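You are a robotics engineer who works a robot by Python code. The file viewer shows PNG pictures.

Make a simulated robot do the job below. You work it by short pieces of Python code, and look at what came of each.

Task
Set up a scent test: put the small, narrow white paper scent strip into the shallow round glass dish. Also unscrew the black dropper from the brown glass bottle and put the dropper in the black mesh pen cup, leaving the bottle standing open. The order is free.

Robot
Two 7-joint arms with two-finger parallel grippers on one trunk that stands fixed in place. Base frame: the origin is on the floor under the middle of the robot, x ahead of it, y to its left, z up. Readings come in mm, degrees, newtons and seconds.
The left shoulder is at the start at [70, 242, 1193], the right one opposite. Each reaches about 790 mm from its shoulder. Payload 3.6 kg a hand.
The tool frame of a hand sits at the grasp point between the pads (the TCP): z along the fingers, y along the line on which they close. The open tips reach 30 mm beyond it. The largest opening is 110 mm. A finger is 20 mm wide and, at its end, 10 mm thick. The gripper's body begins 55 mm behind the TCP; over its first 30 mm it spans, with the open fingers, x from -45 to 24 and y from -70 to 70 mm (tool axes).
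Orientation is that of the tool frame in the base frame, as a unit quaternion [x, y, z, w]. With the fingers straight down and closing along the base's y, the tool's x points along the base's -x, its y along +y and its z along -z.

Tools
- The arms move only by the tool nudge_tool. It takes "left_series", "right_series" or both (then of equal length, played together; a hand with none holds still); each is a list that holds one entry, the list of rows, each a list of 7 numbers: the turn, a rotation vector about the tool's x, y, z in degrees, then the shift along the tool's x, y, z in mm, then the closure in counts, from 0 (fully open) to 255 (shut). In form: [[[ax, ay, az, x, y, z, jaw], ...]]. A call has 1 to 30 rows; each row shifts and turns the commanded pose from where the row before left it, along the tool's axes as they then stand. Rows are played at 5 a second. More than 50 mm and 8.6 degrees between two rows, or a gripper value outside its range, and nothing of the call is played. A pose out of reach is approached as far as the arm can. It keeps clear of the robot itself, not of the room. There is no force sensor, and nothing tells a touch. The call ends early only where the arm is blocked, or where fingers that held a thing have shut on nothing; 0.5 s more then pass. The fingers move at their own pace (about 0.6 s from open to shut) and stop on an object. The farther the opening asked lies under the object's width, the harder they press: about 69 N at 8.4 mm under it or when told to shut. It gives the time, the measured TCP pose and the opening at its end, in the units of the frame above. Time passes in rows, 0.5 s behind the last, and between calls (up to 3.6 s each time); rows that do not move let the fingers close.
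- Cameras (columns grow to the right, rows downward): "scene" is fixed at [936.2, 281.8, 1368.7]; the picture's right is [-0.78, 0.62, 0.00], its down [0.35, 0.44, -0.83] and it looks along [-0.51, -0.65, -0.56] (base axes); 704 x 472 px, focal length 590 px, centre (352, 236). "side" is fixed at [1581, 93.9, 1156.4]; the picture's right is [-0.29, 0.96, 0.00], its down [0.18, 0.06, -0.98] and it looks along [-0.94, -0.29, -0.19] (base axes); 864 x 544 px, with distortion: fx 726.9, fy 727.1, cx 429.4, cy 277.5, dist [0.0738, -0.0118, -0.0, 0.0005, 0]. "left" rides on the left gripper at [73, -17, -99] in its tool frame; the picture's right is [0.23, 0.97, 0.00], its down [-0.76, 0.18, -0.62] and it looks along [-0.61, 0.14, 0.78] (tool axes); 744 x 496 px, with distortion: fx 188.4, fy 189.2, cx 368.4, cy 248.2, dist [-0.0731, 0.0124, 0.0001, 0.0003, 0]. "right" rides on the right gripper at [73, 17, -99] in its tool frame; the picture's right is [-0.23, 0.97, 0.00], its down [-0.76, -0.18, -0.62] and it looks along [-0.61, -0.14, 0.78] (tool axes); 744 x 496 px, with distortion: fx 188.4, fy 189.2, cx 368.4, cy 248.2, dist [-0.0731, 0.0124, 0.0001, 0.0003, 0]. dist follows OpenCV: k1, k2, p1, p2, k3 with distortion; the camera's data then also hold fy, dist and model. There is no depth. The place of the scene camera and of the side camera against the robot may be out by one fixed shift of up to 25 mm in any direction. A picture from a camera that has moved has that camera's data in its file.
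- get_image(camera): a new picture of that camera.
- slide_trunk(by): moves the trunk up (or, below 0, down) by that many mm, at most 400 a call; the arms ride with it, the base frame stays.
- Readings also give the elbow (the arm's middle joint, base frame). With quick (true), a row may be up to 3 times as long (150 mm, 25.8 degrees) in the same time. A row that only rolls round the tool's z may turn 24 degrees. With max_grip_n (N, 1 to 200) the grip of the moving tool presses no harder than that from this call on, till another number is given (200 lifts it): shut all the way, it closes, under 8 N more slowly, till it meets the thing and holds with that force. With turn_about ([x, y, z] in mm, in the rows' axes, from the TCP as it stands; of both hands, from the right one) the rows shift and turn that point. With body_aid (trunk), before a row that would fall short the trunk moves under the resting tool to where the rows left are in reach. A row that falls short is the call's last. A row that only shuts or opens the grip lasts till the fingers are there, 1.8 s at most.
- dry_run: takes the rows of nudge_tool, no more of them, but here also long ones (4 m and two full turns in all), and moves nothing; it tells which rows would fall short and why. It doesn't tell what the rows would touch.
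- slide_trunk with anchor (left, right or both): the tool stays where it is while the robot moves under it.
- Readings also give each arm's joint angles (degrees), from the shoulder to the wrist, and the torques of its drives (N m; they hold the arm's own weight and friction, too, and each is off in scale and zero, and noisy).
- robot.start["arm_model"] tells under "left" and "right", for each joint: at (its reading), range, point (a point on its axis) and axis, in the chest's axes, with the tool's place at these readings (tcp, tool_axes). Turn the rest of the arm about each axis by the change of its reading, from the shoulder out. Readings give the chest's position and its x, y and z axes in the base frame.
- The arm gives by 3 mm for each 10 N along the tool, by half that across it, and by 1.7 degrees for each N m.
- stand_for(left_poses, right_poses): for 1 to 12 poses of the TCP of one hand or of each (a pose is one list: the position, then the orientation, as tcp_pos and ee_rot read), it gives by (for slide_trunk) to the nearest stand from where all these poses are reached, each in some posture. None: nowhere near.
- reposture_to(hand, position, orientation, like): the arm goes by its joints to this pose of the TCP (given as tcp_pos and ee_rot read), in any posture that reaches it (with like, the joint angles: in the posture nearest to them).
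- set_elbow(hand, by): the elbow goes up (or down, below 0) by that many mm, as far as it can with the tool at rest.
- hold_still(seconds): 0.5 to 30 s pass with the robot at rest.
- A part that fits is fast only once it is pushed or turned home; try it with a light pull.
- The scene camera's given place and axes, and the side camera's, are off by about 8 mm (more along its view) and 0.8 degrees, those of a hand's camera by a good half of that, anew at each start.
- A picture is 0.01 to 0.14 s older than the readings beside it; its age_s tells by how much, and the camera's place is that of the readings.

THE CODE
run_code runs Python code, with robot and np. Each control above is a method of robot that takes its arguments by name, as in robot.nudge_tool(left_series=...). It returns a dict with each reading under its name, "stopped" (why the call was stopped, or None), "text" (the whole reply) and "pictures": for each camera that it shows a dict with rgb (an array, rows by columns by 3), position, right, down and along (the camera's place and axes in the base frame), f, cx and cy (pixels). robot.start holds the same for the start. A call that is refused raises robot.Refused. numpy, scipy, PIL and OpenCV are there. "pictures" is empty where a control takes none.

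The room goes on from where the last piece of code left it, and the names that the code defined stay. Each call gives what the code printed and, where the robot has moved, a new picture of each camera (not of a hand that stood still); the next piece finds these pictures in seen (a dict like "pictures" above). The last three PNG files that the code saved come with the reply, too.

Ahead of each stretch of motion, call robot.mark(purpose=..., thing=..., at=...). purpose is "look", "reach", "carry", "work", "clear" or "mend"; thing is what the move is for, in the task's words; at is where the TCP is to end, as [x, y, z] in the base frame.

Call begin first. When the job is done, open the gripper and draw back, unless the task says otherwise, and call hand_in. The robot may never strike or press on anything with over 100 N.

Request:
begin()

```text
The code runs in /workdir/runs/start0.
time: 0.0
left_tcp_pos: [348.2, 13.0, 1100.1]
left_ee_rot: [0.0, 1.0, 0.0, -0.001]
left_width: 109.8
left_joint angles: [119.3, 16.6, -92.0, 115.0, 142.4, -102.9, 129.3]
left_joint torques: [12.11, 2.77, 6.47, -2.34, -0.06, -0.06, -0.18]
left_elbow: [356.2, 303.4, 1301.5]
right_tcp_pos: [326.1, -329.3, 1124.2]
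right_ee_rot: [-0.001, 1.0, -0.001, 0.0]
right_width: 110.1
right_joint angles: [102.3, 78.4, -67.0, 132.4, 163.9, -140.4, 111.6]
right_joint torques: [7.55, -0.83, 5.02, -1.77, 0.04, 0.03, -0.04]
right_elbow: [156.9, -541.2, 1210.6]
trunk travel left (down, up): [-309.0, 455.0]
chest position: [49.9, -0.8, 1195.8]
chest axes: [[0.9901, 0.0, -0.1403], [0.0, 1.0, 0.0002], [0.1403, -0.0002, 0.9901]]
at 0 s; pictures: scene, right, left, side
```

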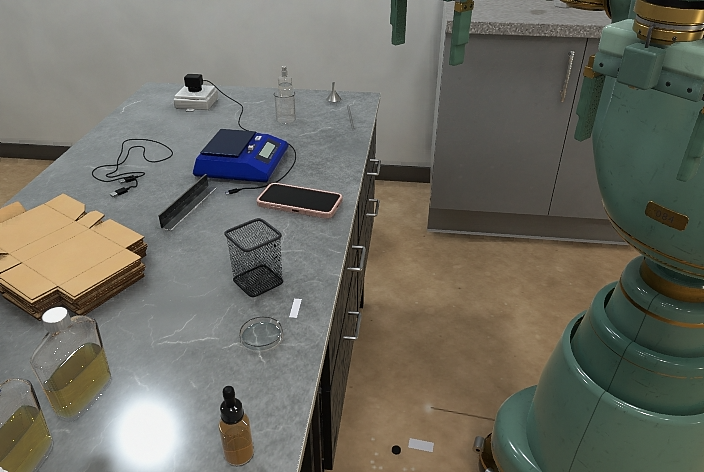

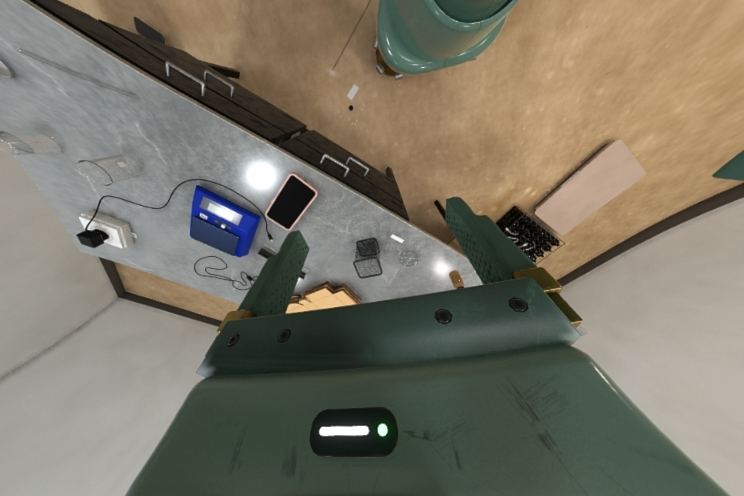

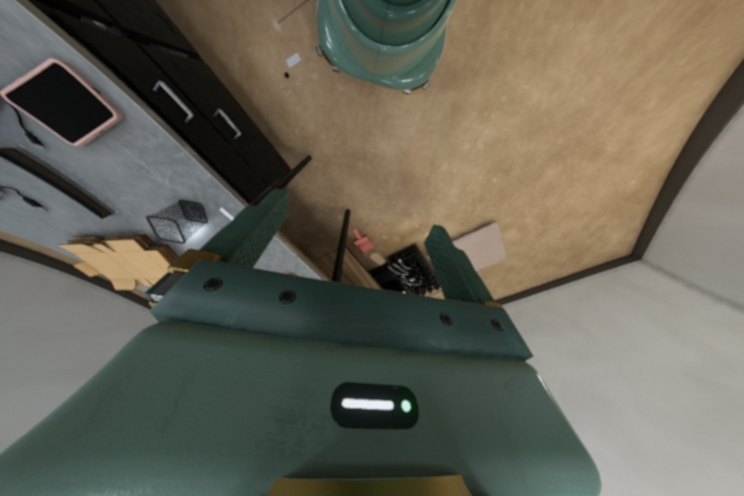

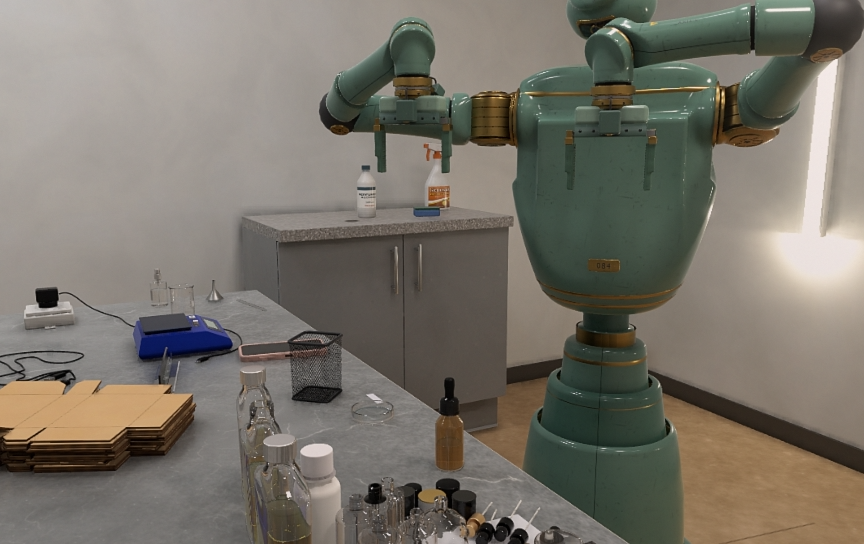

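```python
import json
s=robot.start
for k,v in s.items():
    if k=='pictures':
        for c,p in v.items():
            print(c,{kk:(vv if kk!='rgb' else vv.shape) for kk,vv in p.items()})
    elif k!='text': print(k,v)
print([m for m in dir(robot) if not m.startswith('_')])
from PIL import Image
import cv2
def crop(p,box,scale,name):
    im=Image.fromarray(p['rgb']).crop(box)
    im=im.resize((im.width*scale,im.height*scale),Image.BICUBIC); im.save(name)
P0=s['pictures']
crop(P0['scene'],(190,200,350,472),4,'a.png')
crop(P0['side'],(270,310,500,490),5,'b.png')
crop(P0['right'],(330,220,490,310),7,'c.png')
```

```text
stopped None
time 0.0
left_tcp_pos [348.2, 13.0, 1100.1]
left_ee_rot [0.0, 1.0, 0.0, -0.001]
left_width 109.8
left_joint angles [119.3, 16.6, -92.0, 115.0, 142.4, -102.9, 129.3]
left_joint torques [12.11, 2.77, 6.47, -2.34, -0.06, -0.06, -0.18]
left_elbow [356.2, 303.4, 1301.5]
right_tcp_pos [326.1, -329.3, 1124.2]
right_ee_rot [-0.001, 1.0, -0.001, 0.0]
right_width 110.1
right_joint angles [102.3, 78.4, -67.0, 132.4, 163.9, -140.4, 111.6]
right_joint torques [7.55, -0.83, 5.02, -1.77, 0.04, 0.03, -0.04]
right_elbow [156.9, -541.2, 1210.6]
trunk travel left (down, up) [-309.0, 455.0]
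chest position [49.9, -0.8, 1195.8]
chest axes [[0.9901, 0.0, -0.1403], [0.0, 1.0, 0.0002], [0.1403, -0.0002, 0.9901]]
scene {'position': array([ 936.2,  281.8, 1368.7]), 'right': array([-0.7838,  0.621 ,  0.    ]), 'down': array([ 0.3504,  0.4423, -0.8256]), 'along': array([-0.5126, -0.6471, -0.5643]), 'f': 590.4, 'cx': 352.0, 'cy': 236.0, 'age_s': 0.034, 'rgb': (472, 704, 3)}
right {'position': array([ 253.4, -313.5, 1222.4]), 'right': array([ 2.260e-01,  9.741e-01, -6.000e-04]), 'down': array([ 0.7614, -0.1762,  0.6238]), 'along': array([ 0.6076, -0.1414, -0.7815]), 'f': 188.4, 'cx': 368.4, 'cy': 248.2, 'fy': 189.2, 'dist': array([-0.0731,  0.0124,  0.0001,  0.0003,  0.    ]), 'model': 'radial', 'age_s': 0.025, 'rgb': (496, 744, 3)}
left {'position': array([ 275.4,   -3.5, 1197.4]), 'right': array([-2.271e-01,  9.739e-01, -9.000e-04]), 'down': array([0.7606, 0.1778, 0.6244]), 'along': array([ 0.6082,  0.1411, -0.7811]), 'f': 188.4, 'cx': 368.4, 'cy': 248.2, 'fy': 189.2, 'dist': array([-0.0731,  0.0124,  0.0001,  0.0003,  0.    ]), 'model': 'radial', 'age_s': 0.026, 'rgb': (496, 744, 3)}
side {'position': array([1581. ,   93.9, 1156.4]), 'right': array([-0.2942,  0.9557,  0.    ]), 'down': array([ 0.1824,  0.0561, -0.9816]), 'along': array([-0.9382, -0.2888, -0.1908]), 'f': 726.9, 'cx': 429.4, 'cy': 277.5, 'fy': 727.1, 'dist': array([ 0.0738, -0.0118, -0.    ,  0.0005,  0.    ]), 'model': 'radial', 'age_s': 0.021, 'rgb': (544, 864, 3)}
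arm_model {'left': {'at': [119.35, 16.61, -92.02, 115.05, 142.38, -102.87, 129.33], 'range': [[-66.0, 170.0], [-23.0, 147.0], [-147.0, 147.0], [2.0, 144.0], [-164.0, 164.0], [-164.0, 164.0], [-172.0, 172.0]], 'point': [[19.4, 173.9, 0.2], [19.4, 241.9, 0.2], [97.6, 268.7, 44.2], [287.7, 303.2, 150.0], [302.7, 207.8, 154.6], [280.7, 14.2, 135.1], [288.4, 14.2, 80.6]], 'axis': [[0.0, -1.0, 0.0002], [-0.4905, 0.0002, 0.8714], [-0.8351, -0.2859, -0.47], [0.4814, 0.0336, -0.8758], [0.1124, 0.9886, 0.0997], [-0.7335, 0.5488, 0.401], [-0.1405, 0.0002, 0.9901]], 'slides': [False, False, False, False, False, False, False], 'tcp': [307.4, 14.1, -53.1], 'tool_axes': [[-0.9901, -0.0001, -0.1405], [0.0, 1.0, -0.0003], [0.1405, -0.0002, -0.9901]]}, 'right': {'at': [102.31, 78.38, -67.04, 132.35, 163.86, -140.41, 111.61], 'range': [[-66.0, 170.0], [-23.0, 147.0], [-147.0, 147.0], [2.0, 144.0], [-164.0, 164.0], [-164.0, 164.0], [-172.0, 172.0]], 'point': [[19.4, -173.5, 0.2], [19.4, -241.5, 0.2], [37.8, -333.2, 4.3], [104.1, -541.7, 30.4], [166.1, -485.7, 79.0], [255.6, -329.6, 156.4], [263.4, -329.7, 101.9]], 'axis': [[0.0, -1.0, 0.0002], [0.2136, -0.0002, -0.9769], [0.1967, -0.9795, 0.0432], [-0.5699, -0.0784, 0.818], [0.4571, 0.797, 0.3948], [0.867, 0.3197, -0.3822], [0.141, -0.0016, -0.99]], 'slides': [False, False, False, False, False, False, False], 'tcp': [282.4, -329.9, -31.7], 'tool_axes': [[-0.99, -0.002, -0.141], [-0.0018, 1.0, -0.0018], [0.141, -0.0016, -0.99]]}}
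['Refused', 'start']
at 0 s; pictures: a.png, b.png, c.png
```

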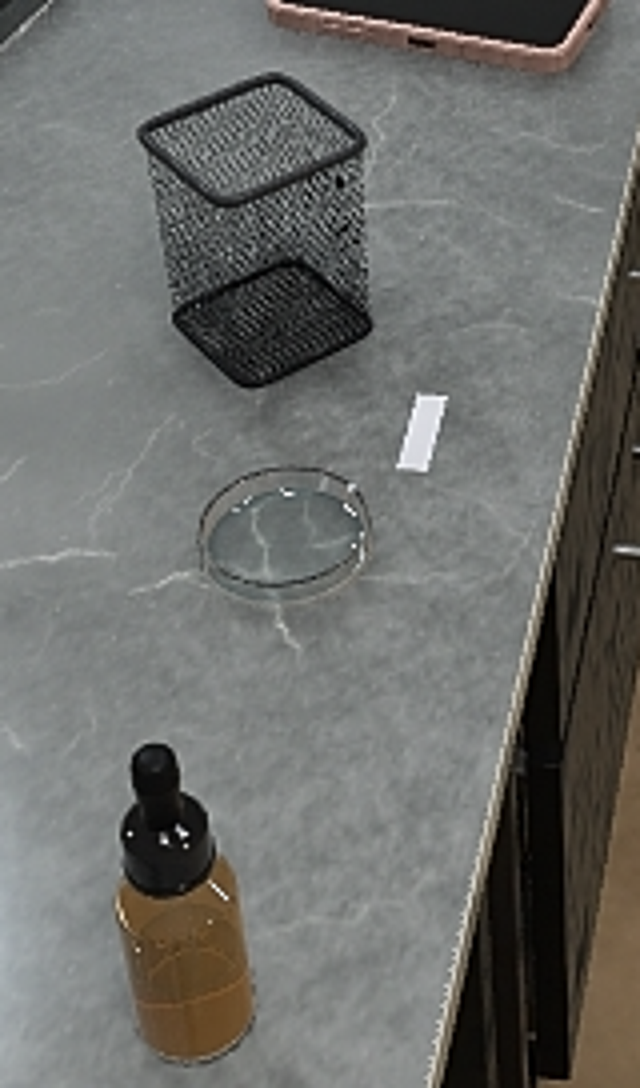

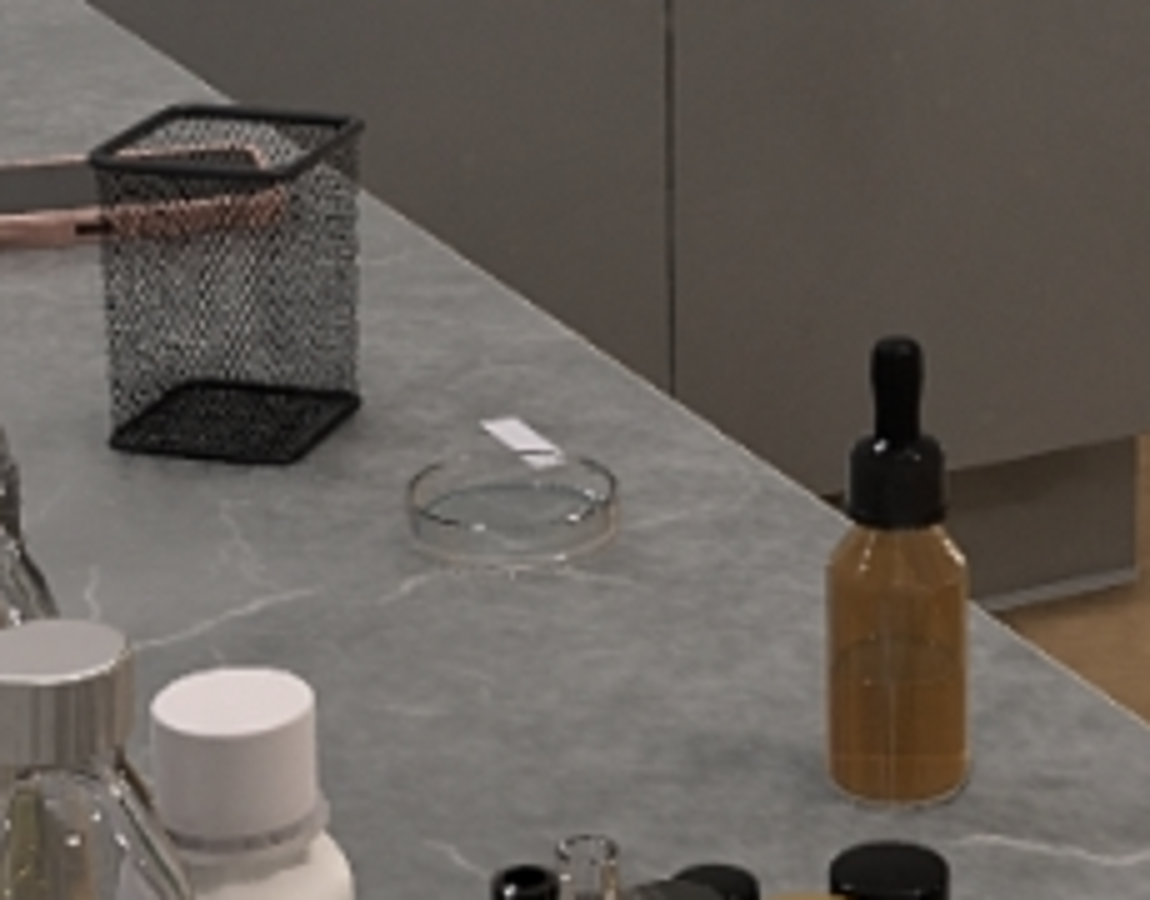

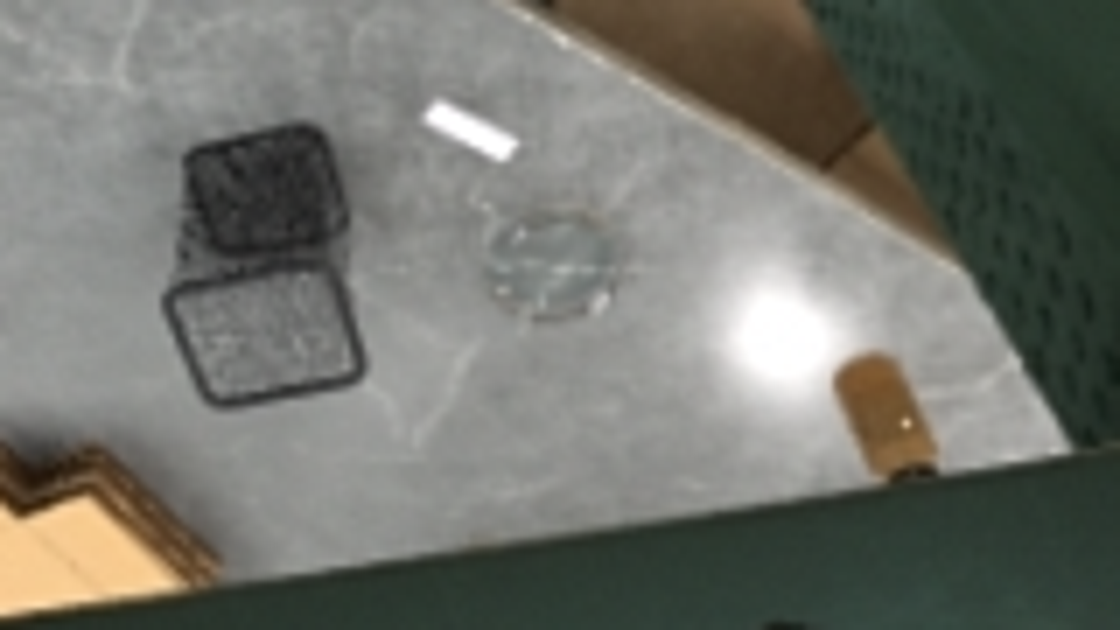

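```python
from scipy.spatial.transform import Rotation as Rot
from scipy.optimize import least_squares
np.set_printoptions(precision=2,suppress=True,linewidth=160)
def K(p): return np.array([[p['f'],0,p['cx']],[0,p.get('fy',p['f']),p['cy']],[0,0,1.]])
def D(p): return np.array(p.get('dist',np.zeros(5)),float)
def RM(p):
    M=np.array([p['right'],p['down'],p['along']]).T
    u,_,vt=np.linalg.svd(M); return u@vt
def ray(p,uv):
    n=cv2.undistortPointsIter(np.array([[uv]],float),K(p),D(p),None,None,(3,100,1e-9))[0,0]
    d=RM(p)@np.array([n[0],n[1],1]); return np.array(p['position'],float),d/np.linalg.norm(d)
def proj(p,X):
    X=np.atleast_2d(np.array(X,float)); c=(X-p['position'])@RM(p)
    o,_=cv2.projectPoints(c,np.zeros(3),np.zeros(3),K(p),D(p)); return o[:,0,:].squeeze()
def tri(obs):
    A=np.zeros((3,3));b=np.zeros(3)
    rs=[ray(p,uv) for p,uv in obs]
    for o,d in rs:
        M=np.eye(3)-np.outer(d,d);A+=M;b+=M@o
    X=np.linalg.solve(A,b)
    return X,[round(float(np.linalg.norm(np.cross(X-o,d))),1) for o,d in rs]
def onz(p,uv,z):
    o,d=ray(p,uv); return o+d*(z-o[2])/d[2]
sc=lambda x,y:(190+x/4,200+y/4)
sd=lambda x,y:(270+x/5,310+y/5)
rt=lambda x,y:(330+x/7,220+y/7)
S,SD,R_,L_=P0['scene'],P0['side'],P0['right'],P0['left']
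print('strip',tri([(S,sc(422,433)),(SD,sd(523,442)),(R_,rt(471,130))]))
print('dish',tri([(S,sc(285,527)),(SD,sd(513,490)),(R_,rt(552,268))]))
print('bulbtop',tri([(S,sc(155,755)),(SD,sd(896,342))]))
print('botbottom',tri([(S,sc(197,1020)),(SD,sd(898,780)),(R_,rt(868,378))]))
print('cupbottom',tri([(S,sc(272,322)),(SD,sd(236,421)),(R_,rt(266,188))]))
print('cuptop',tri([(S,sc(252,138)),(SD,sd(227,142)),(R_,rt(265,335))]))
crop(P0['left'],(120,170,300,270),6,'a.png')
crop(P0['side'],(350,60,690,210),4,'b.png')
crop(P0['scene'],(370,0,704,200),4,'c.png')
```

```text
strip (array([ 586.46, -302.71,  766.72]), [6.7, 7.4, 4.2])
dish (array([ 659.73, -277.54,  780.7 ]), [5.9, 7.2, 4.0])
bulbtop (array([ 772.72, -133.74,  872.87]), [5.0, 5.0])
botbottom (array([ 781.07, -128.85,  768.28]), [6.1, 6.8, 4.0])
cupbottom (array([ 596.69, -394.51,  767.75]), [6.8, 7.8, 3.9])
cuptop (array([ 596.39, -394.53,  857.97]), [6.3, 7.9, 4.4])
at 0 s; pictures: a.png, b.png, c.png
```

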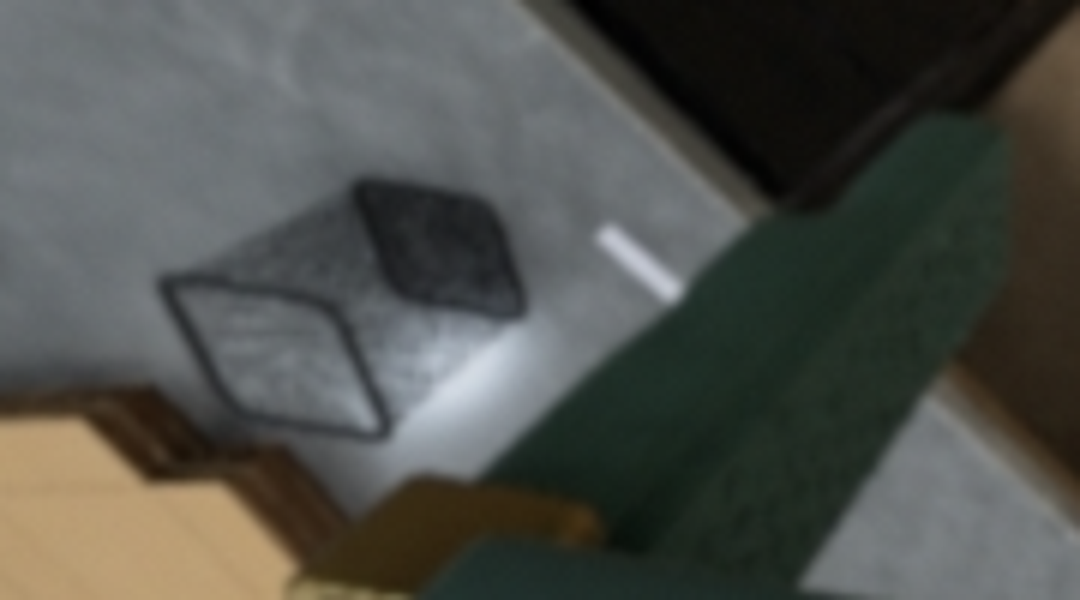

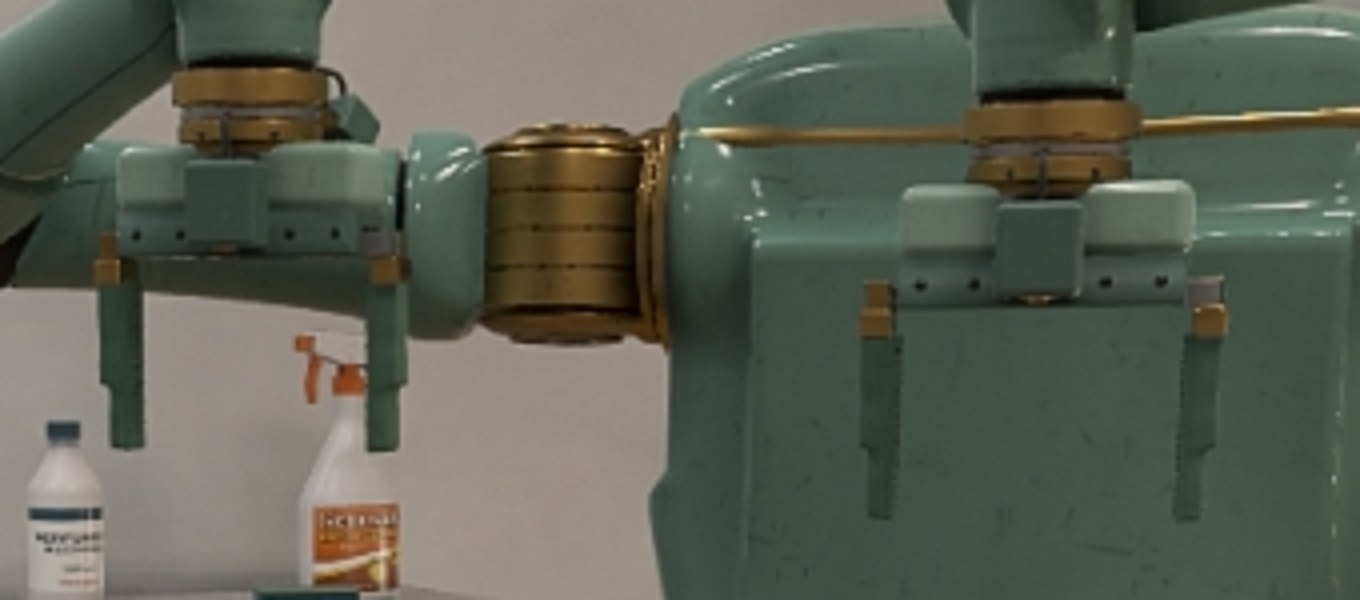

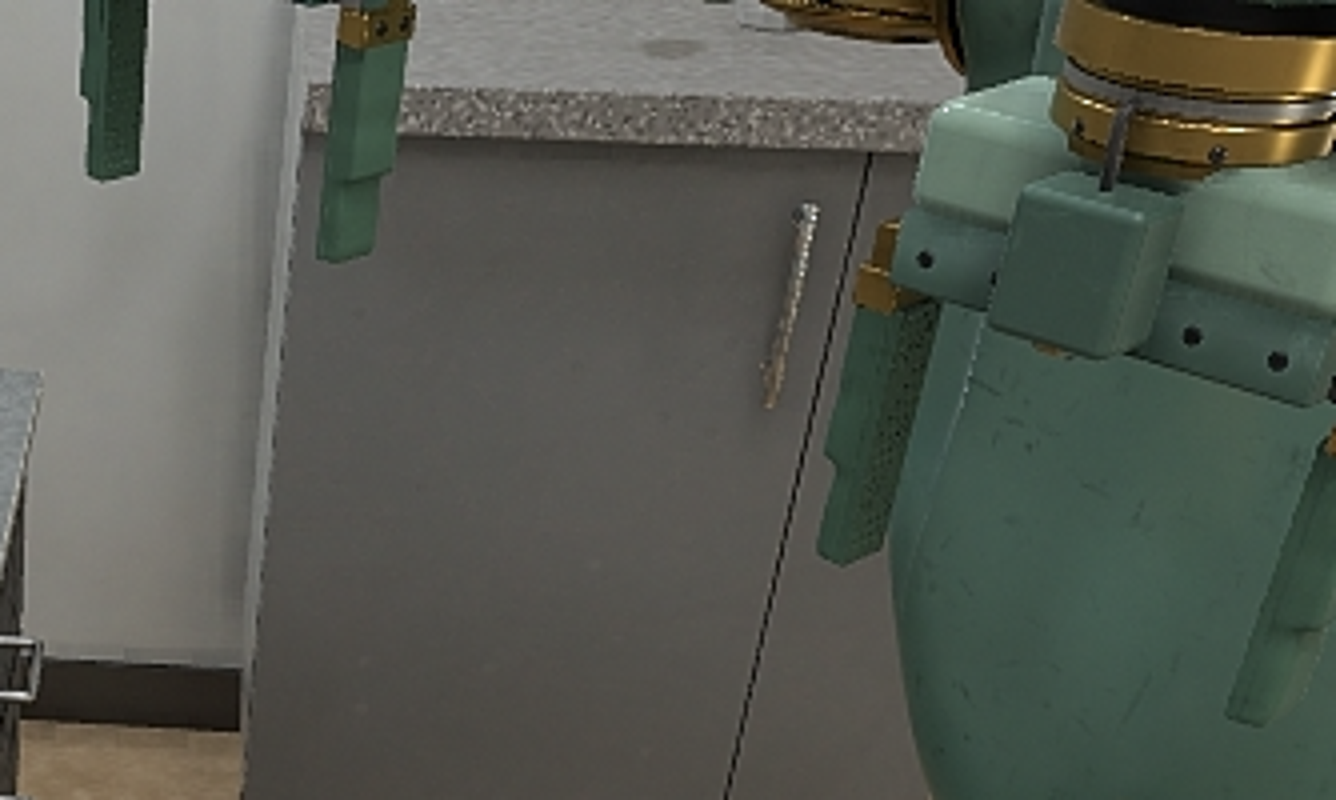

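```python
def pose(r,h): return np.array(r[h+'_tcp_pos'],float),Rot.from_quat(r[h+'_ee_rot'])
def tips(r,h):
    p,R=pose(r,h); w=r[h+'_width']/2+5
    return p+R.apply([0,-w,30]),p+R.apply([0,w,30])
for h in ('right','left'):
    for t in tips(s,h):
        print(h,t,(proj(S,t)-[370,0])*4,(proj(SD,t)-[350,60])*4, proj(P0[h],t))
crop(P0['right'],(170,60,420,270),5,'a.png')
crop(P0['left'],(0,30,320,180),4,'b.png')
crop(P0['scene'],(150,110,450,472),3,'c.png')
```

```text
right [ 326.22 -389.41 1094.32] [ 88.56 200.06] [114.26 442.28] [299.38 234.83]
right [ 325.98 -269.31 1094.08] [317.82 282.66] [367.35 446.63] [448.24 204.33]
left [ 348.14  -46.9  1070.1 ] [816.45 580.99] [866.3  513.92] [289.41 205.1 ]
left [ 348.14   72.9  1070.1 ] [1220.58  741.27] [1168.93  518.86] [438.43 235.39]
at 0 s; pictures: a.png, b.png, c.png
```

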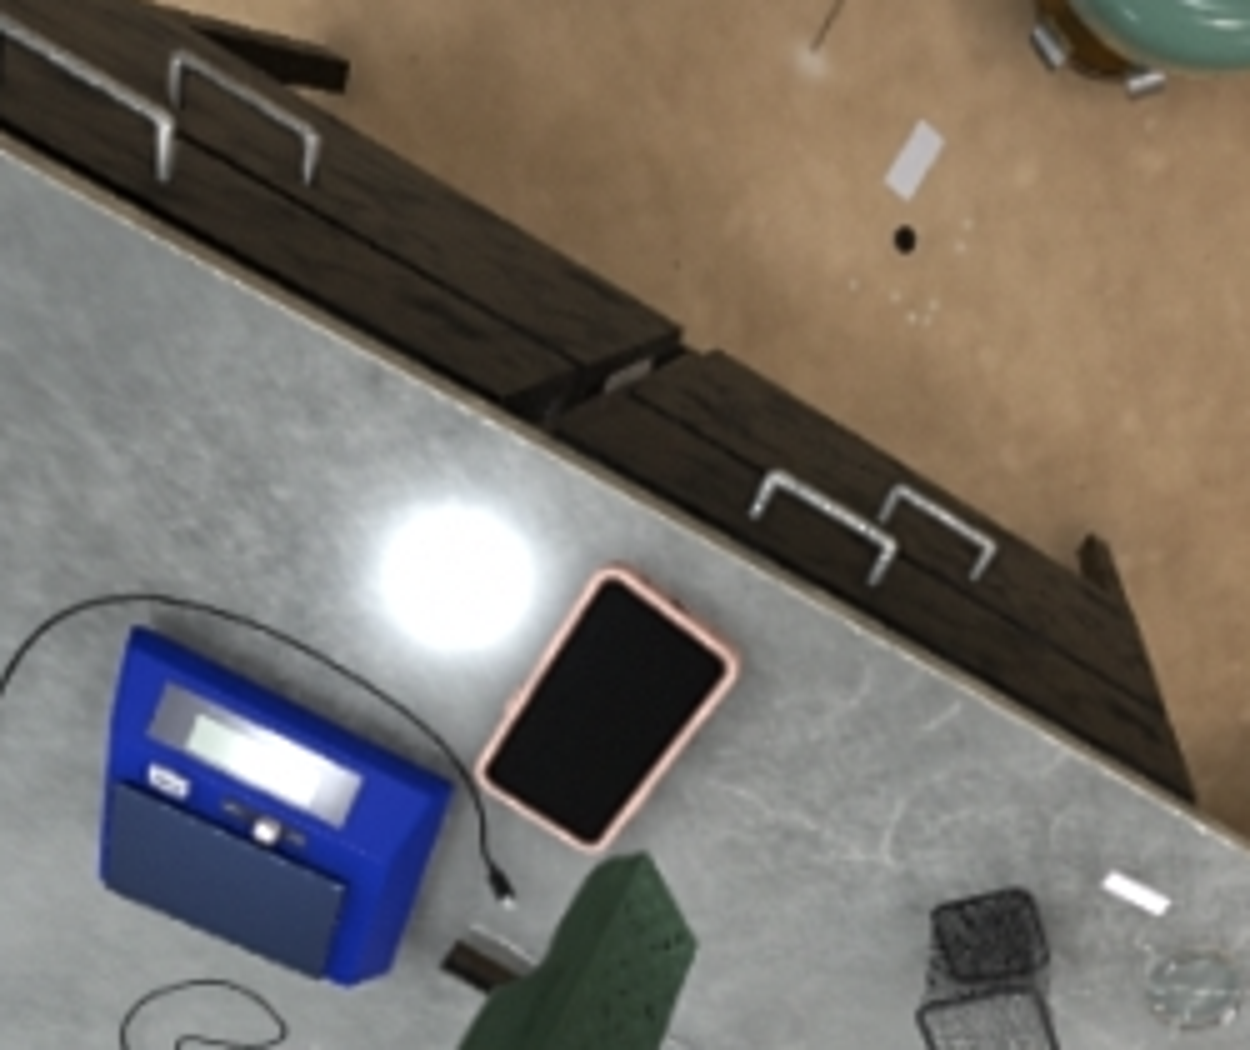

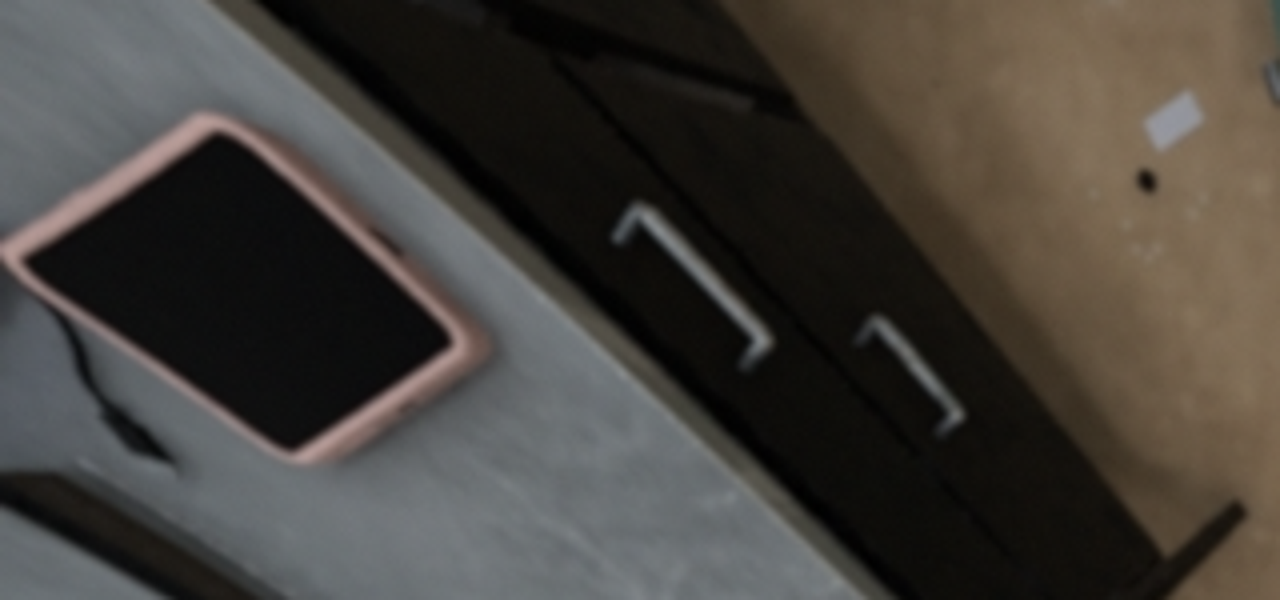

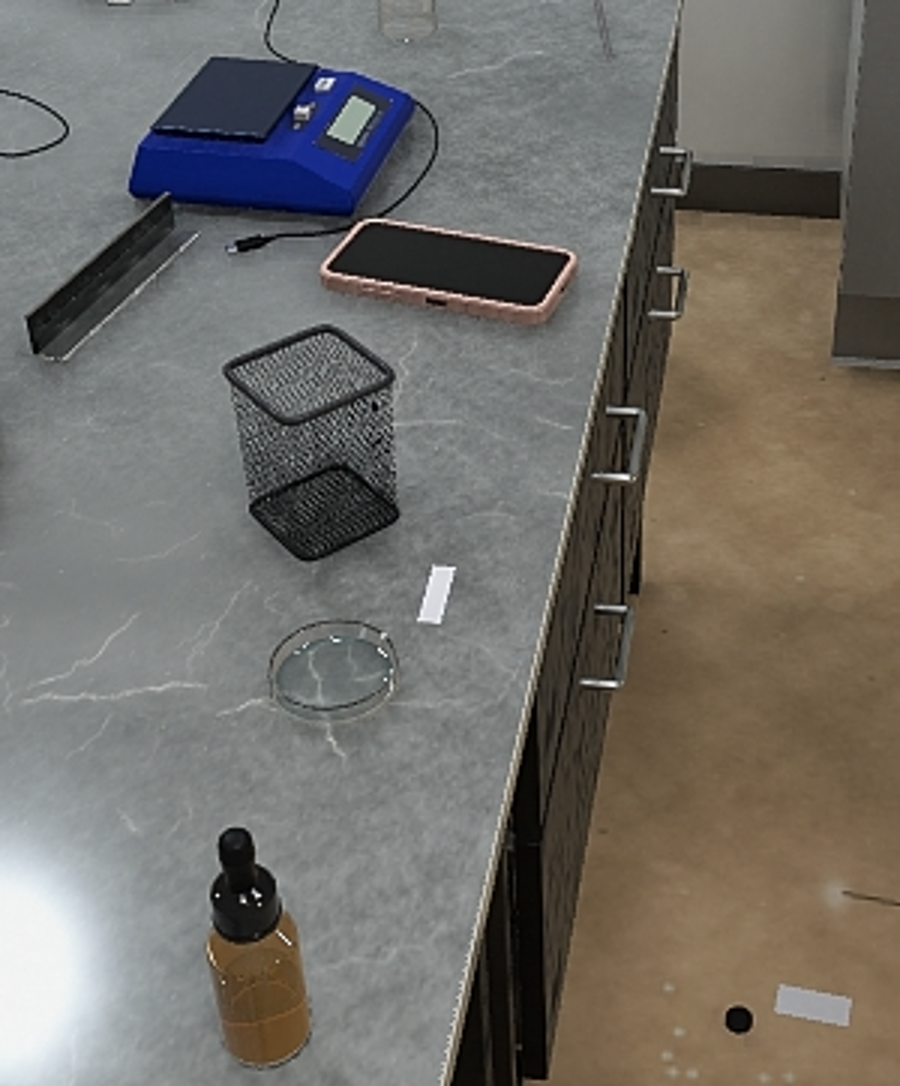

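```python
CAMS=['scene','side','right','left']
COR={c:np.zeros(6) for c in CAMS}
def cc(p,c,cor=None):
    v=(cor or COR)[c]; M=RM(p); q=dict(p)
    q['position']=np.array(p['position'])+M@v[3:]
    M2=M@Rot.from_rotvec(np.radians(v[:3])).as_matrix()
    q['right'],q['down'],q['along']=M2.T
    return q
OBS=[] # (cam, pic, name, uv, sigma)
KNOWN={}
def ob(c,P,n,uv,sg=0.6): OBS.append((c,P[c],n,np.array(uv,float),sg))
def Z(x0,y0,k): return lambda x,y:(x0+x/k,y0+y/k)
a,b=tips(s,'right');c,d=tips(s,'left')
KNOWN.update(t0=a,t1=b,t2=c,t3=d)
z=Z(350,60,4)
for n,uv in zip(['t0','t1','t2','t3'],[(128,449),(383,451),(881,519),(1186,521)]): ob('side',P0,n,z(*uv))
z=Z(370,0,4)
for n,uv in zip(['t0','t1','t2','t3'],[(113,174),(345,255),(850,553),(1252,713)]): ob('scene',P0,n,z(*uv),1)
for n,u1,u2,u3 in [('strip',(422,433),(523,442),(471,130)),('dish',(285,527),(513,490),(552,268)),('bulbtop',(155,755),(896,342),None),('botbottom',(197,1020),(898,780),(868,378)),('cupbottom',(272,322),(236,421),(266,188)),('cuptop',(252,138),(227,142),(265,335))]:
    sg=0.5 if n=='strip' else 1
    ob('scene',P0,n,sc(*u1),sg);ob('side',P0,n,sd(*u2),sg)
    if u3: ob('right',P0,n,rt(*u3),sg)
z=Z(120,170,6); ob('left',P0,'cupbottom',z(441,250),1.5)
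zr,zl,zs=Z(170,60,5),Z(0,30,4),Z(150,110,3)
for n,ur,ul,us in [('fdot',(905,239),(1146,181),(739,1019)),('fpaper',(915,160),(1175,121),(814,1005)),('h1a',(775,476),(639,208),(641,411)),('h1b',(893,545),(769,343),(634,478)),('h2a',(901,490),(877,320),(629,608)),('h2b',(993,546),(961,415),(622,684)),
 ('ph1',(610,576),(219,133),(571,257)),('ph2',(728,668),(452,342),(535,306)),('ph3',(593,843),(291,451),(329,268)),('ph4',(485,771),(24,262),(366,222))]:
    sg=1.2 if n[:2]=='ph' else .6
    ob('right',P0,n,zr(*ur),sg);ob('left',P0,n,zl(*ul),sg);ob('scene',P0,n,zs(*us),sg)
ZP={'fpaper':(0,2),'fdot':(3,5)}
PTS={}
def ba(verbose=False):
    names=sorted({o[2] for o in OBS})
    x0=[COR[c] for c in CAMS]
    for n in names:
        if n in PTS: x0.append(PTS[n])
        elif n in KNOWN: x0.append(KNOWN[n])
        else: x0.append(tri([(cc(o[1],o[0]),o[3]) for o in OBS if o[2]==n])[0])
    x0=np.concatenate(x0)
    def un(x): return {c:x[6*i:6*i+6] for i,c in enumerate(CAMS)},{n:x[24+3*i:27+3*i] for i,n in enumerate(names)}
    groups={}
    for i,o in enumerate(OBS): groups.setdefault((o[0],id(o[1])),[]).append(i)
    def f(x):
        cor,pts=un(x); r=[None]*len(OBS)
        for (c,_),ii in groups.items():
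            uv=np.atleast_2d(proj(cc(OBS[ii[0]][1],c,cor),[pts[OBS[i][2]] for i in ii]))
            for k,i in enumerate(ii): r[i]=(uv[k]-OBS[i][3])/OBS[i][4]
        for c in CAMS:
            r.append(cor[c]/(np.array([.6,.6,.6,12,12,15]) if c in('scene','side') else np.array([.35,.35,.35,3,3,4])))
        for n in names:
            if n in KNOWN: r.append((pts[n]-KNOWN[n])/1.0)
            if n in ZP: r.append([(pts[n][2]-ZP[n][0])/ZP[n][1]])
        return np.concatenate(r)
    res=least_squares(f,x0,loss='soft_l1',f_scale=2,x_scale='jac')
    cor,pts=un(res.x); COR.update(cor);PTS.update(pts)
    sdv=np.sqrt(np.diag(np.linalg.pinv(res.jac.T@res.jac))); sc_,sp=un(sdv)
    for c in CAMS: print(c,COR[c],'+-',sc_[c])
    for n in names:
        if n not in KNOWN: print(n,PTS[n],'+-',sp[n])
    r=f(res.x)[:2*len(OBS)].reshape(-1,2)
    print('rms',np.sqrt((r**2).mean()))
    for o,e in zip(OBS,r):
        if np.abs(e).max()>2 or verbose: print('  res',o[0],o[2],e*o[4])
ba()
crop(P0['right'],(220,180,560,350),4,'a.png')
crop(P0['left'],(180,170,520,340),4,'b.png')
```

```text
scene [-0.24 -0.17 -0.08 -6.02  5.15  0.55] +- [0.2  0.26 0.22 4.21 3.08 3.31]
side [-0.01 -0.23  0.18 -1.99 -2.74 -0.09] +- [0.31 0.28 0.19 6.34 6.8  4.31]
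right [-0.08 -0.19  0.16 -0.49 -2.9  -0.79] +- [0.23 0.24 0.25 2.35 2.19 3.08]
left [ 0.13  0.71 -0.29  1.35  1.83  3.95] +- [0.24 0.28 0.25 2.55 2.48 3.02]
botbottom [ 786.09 -131.34  765.73] +- [3.12 2.5  2.93]
bulbtop [ 783.69 -133.17  875.64] +- [3.04 2.61 2.91]
cupbottom [ 601.47 -398.46  764.03] +- [2.83 2.49 2.4 ]
cuptop [ 601.82 -397.94  854.26] +- [2.75 2.45 2.22]
dish [ 665.52 -279.91  778.02] +- [2.93 2.45 2.5 ]
fdot [ 249.91 -410.77    3.23] +- [5.05 4.46 3.91]
fpaper [ 185.83 -381.11    0.04] +- [5.07 4.33 1.93]
h1a [ 335.06 -454.46  680.23] +- [2.86 2.52 2.47]
h1b [ 385.59 -400.92  681.16] +- [2.76 2.4  2.37]
h2a [ 381.24 -408.21  564.79] +- [3.12 2.71 2.76]
h2b [ 430.72 -355.2   565.5 ] +- [3.05 2.57 2.66]
ph1 [ 342.97 -521.65  774.28] +- [2.91 3.64 3.62]
ph2 [ 399.17 -483.92  774.06] +- [2.85 3.25 3.26]
ph3 [ 476.9  -600.63  772.51] +- [3.05 4.01 3.62]
ph4 [ 421.38 -643.76  768.44] +- [3.13 4.54 3.77]
strip [ 591.35 -305.98  763.23] +- [2.54 2.01 1.99]
rms 0.3701475337891817
at 0 s; pictures: a.png, b.png
```

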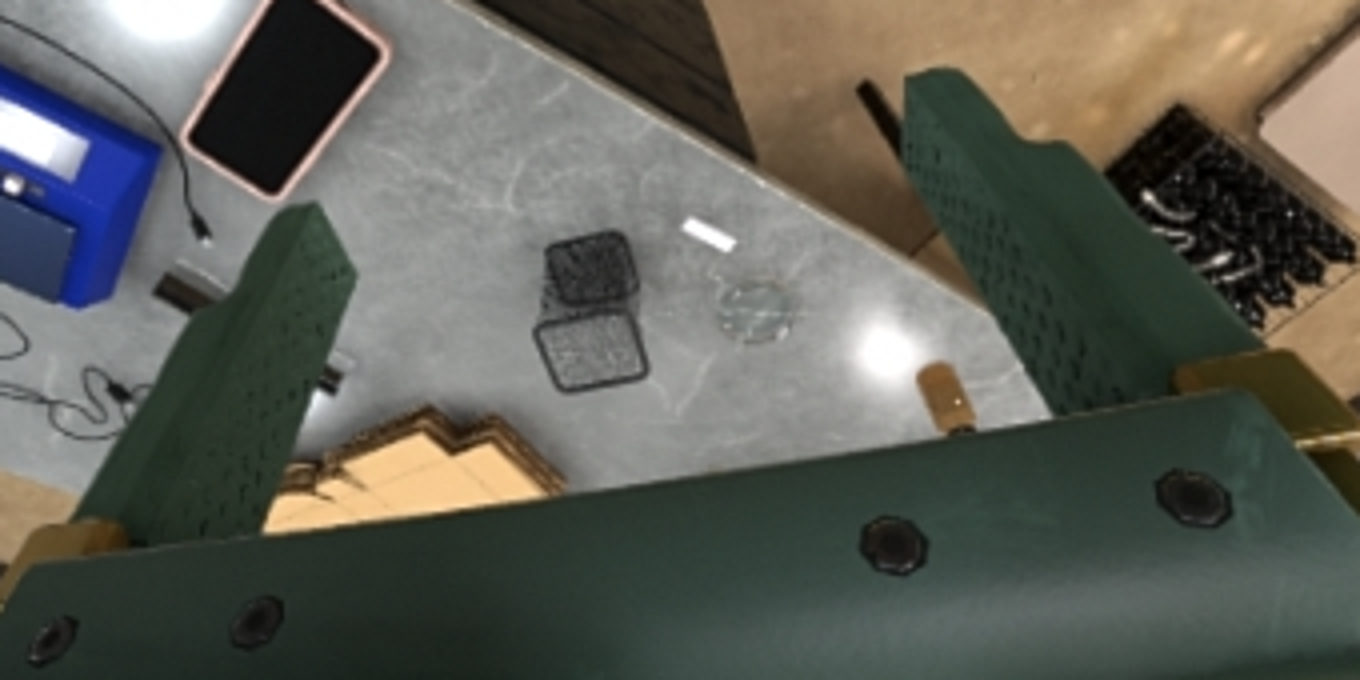

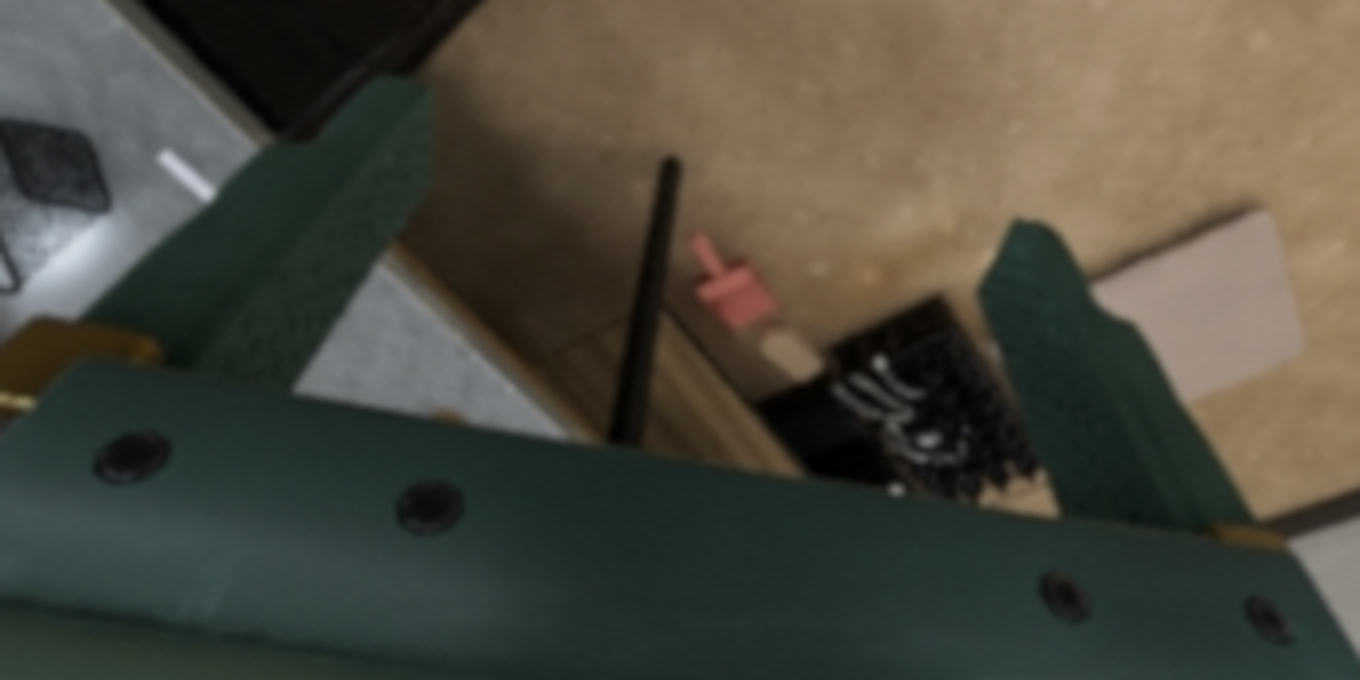

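```python
for h,o in (('right',[220,180]),('left',[180,170])):
    p,R=pose(s,h)
    for t in ([10,-55,30],[-10,-55,30],[10,-65,30],[10,55,30],[-10,55,30],[10,65,30]):
        print(h,t,(proj(cc(P0[h],h),p+R.apply(t))-o)*4,(proj(P0[h],p+R.apply(t))-o)*4)
def ortho(p,x0,x1,y0,y1,z,k,grid=50):
    # image: up = +x, left = +y
    xs=np.arange(x1,x0,-1/k);ys=np.arange(y1,y0,-1/k)
    X,Y=np.meshgrid(xs,ys,indexing='ij')
    uv=proj(p,np.stack([X.ravel(),Y.ravel(),np.full(X.size,z)],1)).reshape(*X.shape,2).astype(np.float32)-0.5
    im=cv2.remap(p['rgb'],uv[...,0],uv[...,1],cv2.INTER_CUBIC)
    if grid:
        for x in np.arange(np.ceil(x0/grid)*grid,x1,grid):
            r=int((x1-x)*k);cv2.line(im,(0,r),(im.shape[1],r),(255,255,0),1);cv2.putText(im,str(int(x)),(2,r-2),0,.4,(255,0,0))
        for y in np.arange(np.ceil(y0/grid)*grid,y1,grid):
            r=int((y1-y)*k);cv2.line(im,(r,0),(r,im.shape[0]),(255,255,0),1);cv2.putText(im,str(int(y)),(r+2,12),0,.4,(255,0,0))
    return im
Sc=cc(S,'scene');SDc=cc(SD,'side')
Image.fromarray(ortho(Sc,350,1100,-700,100,764,1.2,100)).save('a.png')
for uv in [(417,395),(448,397),(428,471),(397,468)]: print(onz(Sc,sc(*uv),763.5))
# bottle dims from side cam
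B=np.array([785,-132,0.])
def atb(p,uv,B=B):
    o,d=ray(p,uv); n=(B-o)*[1,1,0]; n/=np.linalg.norm(n); X=o+d*((B-o)@n)/(d@n); return round(float(np.cross(n,X-B)[2]),1),round(X[2],1)
for n,uv in dict(top=(896,338),bl=(870,365),br=(923,365),ctl=(850,452),ctr=(944,452),cbl=(848,512),cbr=(946,512),shl=(826,572),shr=(969,572),btl=(828,780),btr=(968,780)).items(): print(n,atb(SDc,sd(*uv)))
print('dish',[atb(SDc,sd(*uv),PTS['dish']) for uv in [(406,490),(620,488)]])
print('cup',[onz(Sc,sc(*uv),855) for uv in [(140,134),(277,74),(366,143),(226,204)]])
print('edge',[onz(Sc,uv,764) for uv in [(298,471),(330,320),(350,232),(380,94)]])
print('other bottle',tri([(Sc,(55,315)),(SDc,(253,369))]))
print([onz(SDc,uv,820) for uv in [(447,484),(464,496),(374,487),(390,480)]],[onz(SDc,uv,790) for uv in [(520,503),(552,530)]])
crop(SD,(220,350,640,544),3,'b.png')
```

```text
right [10, -55, 30] [324.61 188.73] [318.39 173.95]
right [-10, -55, 30] [365.49 265.52] [359.47 252.34]
right [10, -65, 30] [280.06 198.8 ] [273.57 184.12]
right [10, 55, 30] [889.2  67.8] [885.65  52.69]
right [-10, 55, 30] [889.28 162.23] [885.7  148.75]
right [10, 65, 30] [945.29  56.44] [941.9  41.4]
left [10, -55, 30] [439.14  78.  ] [464.23  95.51]
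left [-10, -55, 30] [439.66 178.32] [464.15 191.64]
left [10, -65, 30] [380.7   65.86] [407.78  84.27]
left [10, 55, 30] [1024.54  207.79] [1033.73  216.34]
left [-10, 55, 30] [981.79 288.48] [992.11 294.72]
left [10, 65, 30] [1070.33  218.59] [1078.73  226.46]
[ 580.78 -325.19  763.5 ]
[ 571.99 -316.76  763.5 ]
[ 601.57 -286.49  763.5 ]
[ 609.76 -295.03  763.5 ]
top (0.5, np.float64(876.9))
bl (6.7, np.float64(870.2))
br (-5.9, np.float64(870.3))
ctl (11.5, np.float64(848.4))
ctr (-11.0, np.float64(848.6))
cbl (12.0, np.float64(833.3))
cbr (-11.5, np.float64(833.5))
shl (17.3, np.float64(818.1))
shr (-17.0, np.float64(818.4))
btl (17.0, np.float64(764.9))
btr (-17.0, np.float64(765.3))
dish [(30.1, np.float64(779.4)), (-30.7, np.float64(777.7))]
cup [array([ 634.54, -425.7 ,  855.  ]), array([ 571.62, -429.82,  855.  ]), array([ 569.99, -367.11,  855.  ]), array([ 631.57, -365.51,  855.  ])]
edge [array([743.38, -72.66, 764.  ]), array([ 566.12, -251.63,  764.  ]), array([ 399.67, -416.21,  764.  ]), array([ -80.75, -896.5 ,  764.  ])]
other bottle (array([ 897.49, -327.62,  905.34]), [0.4, 0.4])
[array([934.96, -92.49, 820.  ]), array([953.5 , -70.29, 820.  ]), array([ 961.65, -159.46,  820.  ]), array([ 943.36, -149.51,  820.  ])] [array([895.06, -26.44, 790.  ]), array([936.68,  11.62, 790.  ])]
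at 0 s; pictures: a.png, b.png
```

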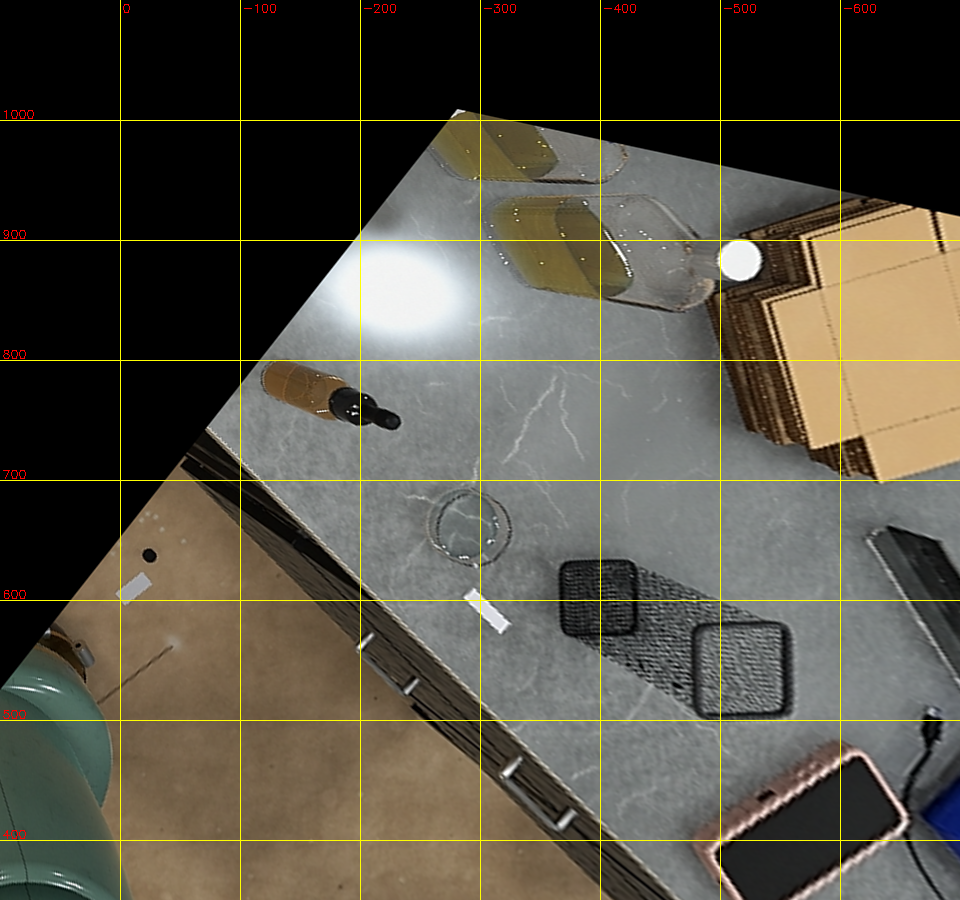

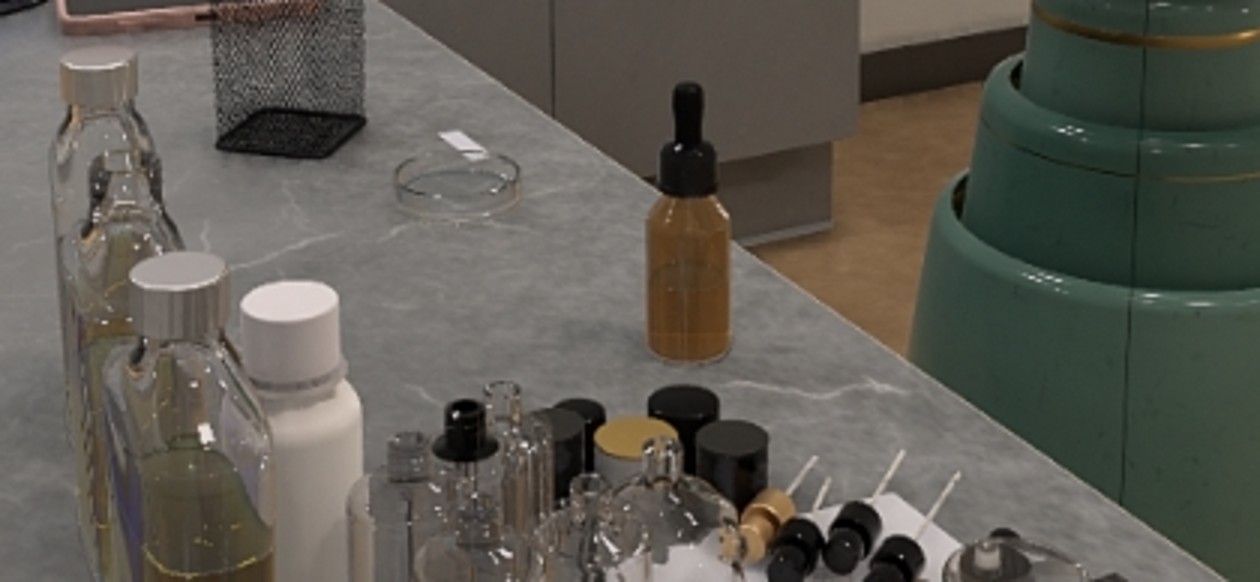

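```python
def Rdown(yaw): return Rot.from_euler('z',yaw,degrees=True)*Rot.from_quat([0,1,0,0])
def Rside(yaw,pitch,flip=False):
    # fingers along heading yaw, pitched down by pitch; tool x (camera) up unless flip
    zz=np.array([np.cos(np.radians(yaw))*np.cos(np.radians(pitch)),np.sin(np.radians(yaw))*np.cos(np.radians(pitch)),-np.sin(np.radians(pitch))])
    yy=np.array([np.sin(np.radians(yaw)),-np.cos(np.radians(yaw)),0])*(-1 if flip else 1)
    return Rot.from_matrix(np.array([np.cross(yy,zz),yy,zz]).T)
def PL(p,R): return [float(v) for v in list(p)+list(R.as_quat())]
print(Rside(-45,20).as_matrix())
def sf(**k):
    try:
        r=robot.stand_for(**k); print(r['text'])
    except robot.Refused as e: print('ref',e)
sf(right_poses=[PL([591,-306,793],Rdown(46))])
sf(right_poses=[PL([591,-306,793],Rdown(46)),PL([665,-280,800],Rdown(46)),PL([665,-280,850],Rdown(46))])
sf(right_poses=[PL([785,-132,865],Rdown(0))])
sf(right_poses=[PL([785,-132,865],Rdown(0)),PL([785,-132,950],Rdown(0))])
for yaw in (-30,-45,-60):
  for pit in (0,20):
    sf(left_poses=[PL([775,-122,800],Rside(yaw,pit))])
sf(left_poses=[PL([775,-122,800],Rside(-45,15))],right_poses=[PL([785,-132,865],Rdown(0)),PL([785,-132,950],Rdown(0)),PL([591,-306,793],Rdown(46)),PL([601,-398,980],Rdown(0))])
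```

```text
[[ 0.24 -0.71  0.66]
 [-0.24 -0.71 -0.66]
 [ 0.94  0.   -0.34]]
by: -200.0
by: -300.0
by: None
by: None
by: -300.0
by: -300.0
by: -300.0
by: -300.0
by: -300.0
by: -300.0
by: None
at 0 s; pictures: scene, side
```

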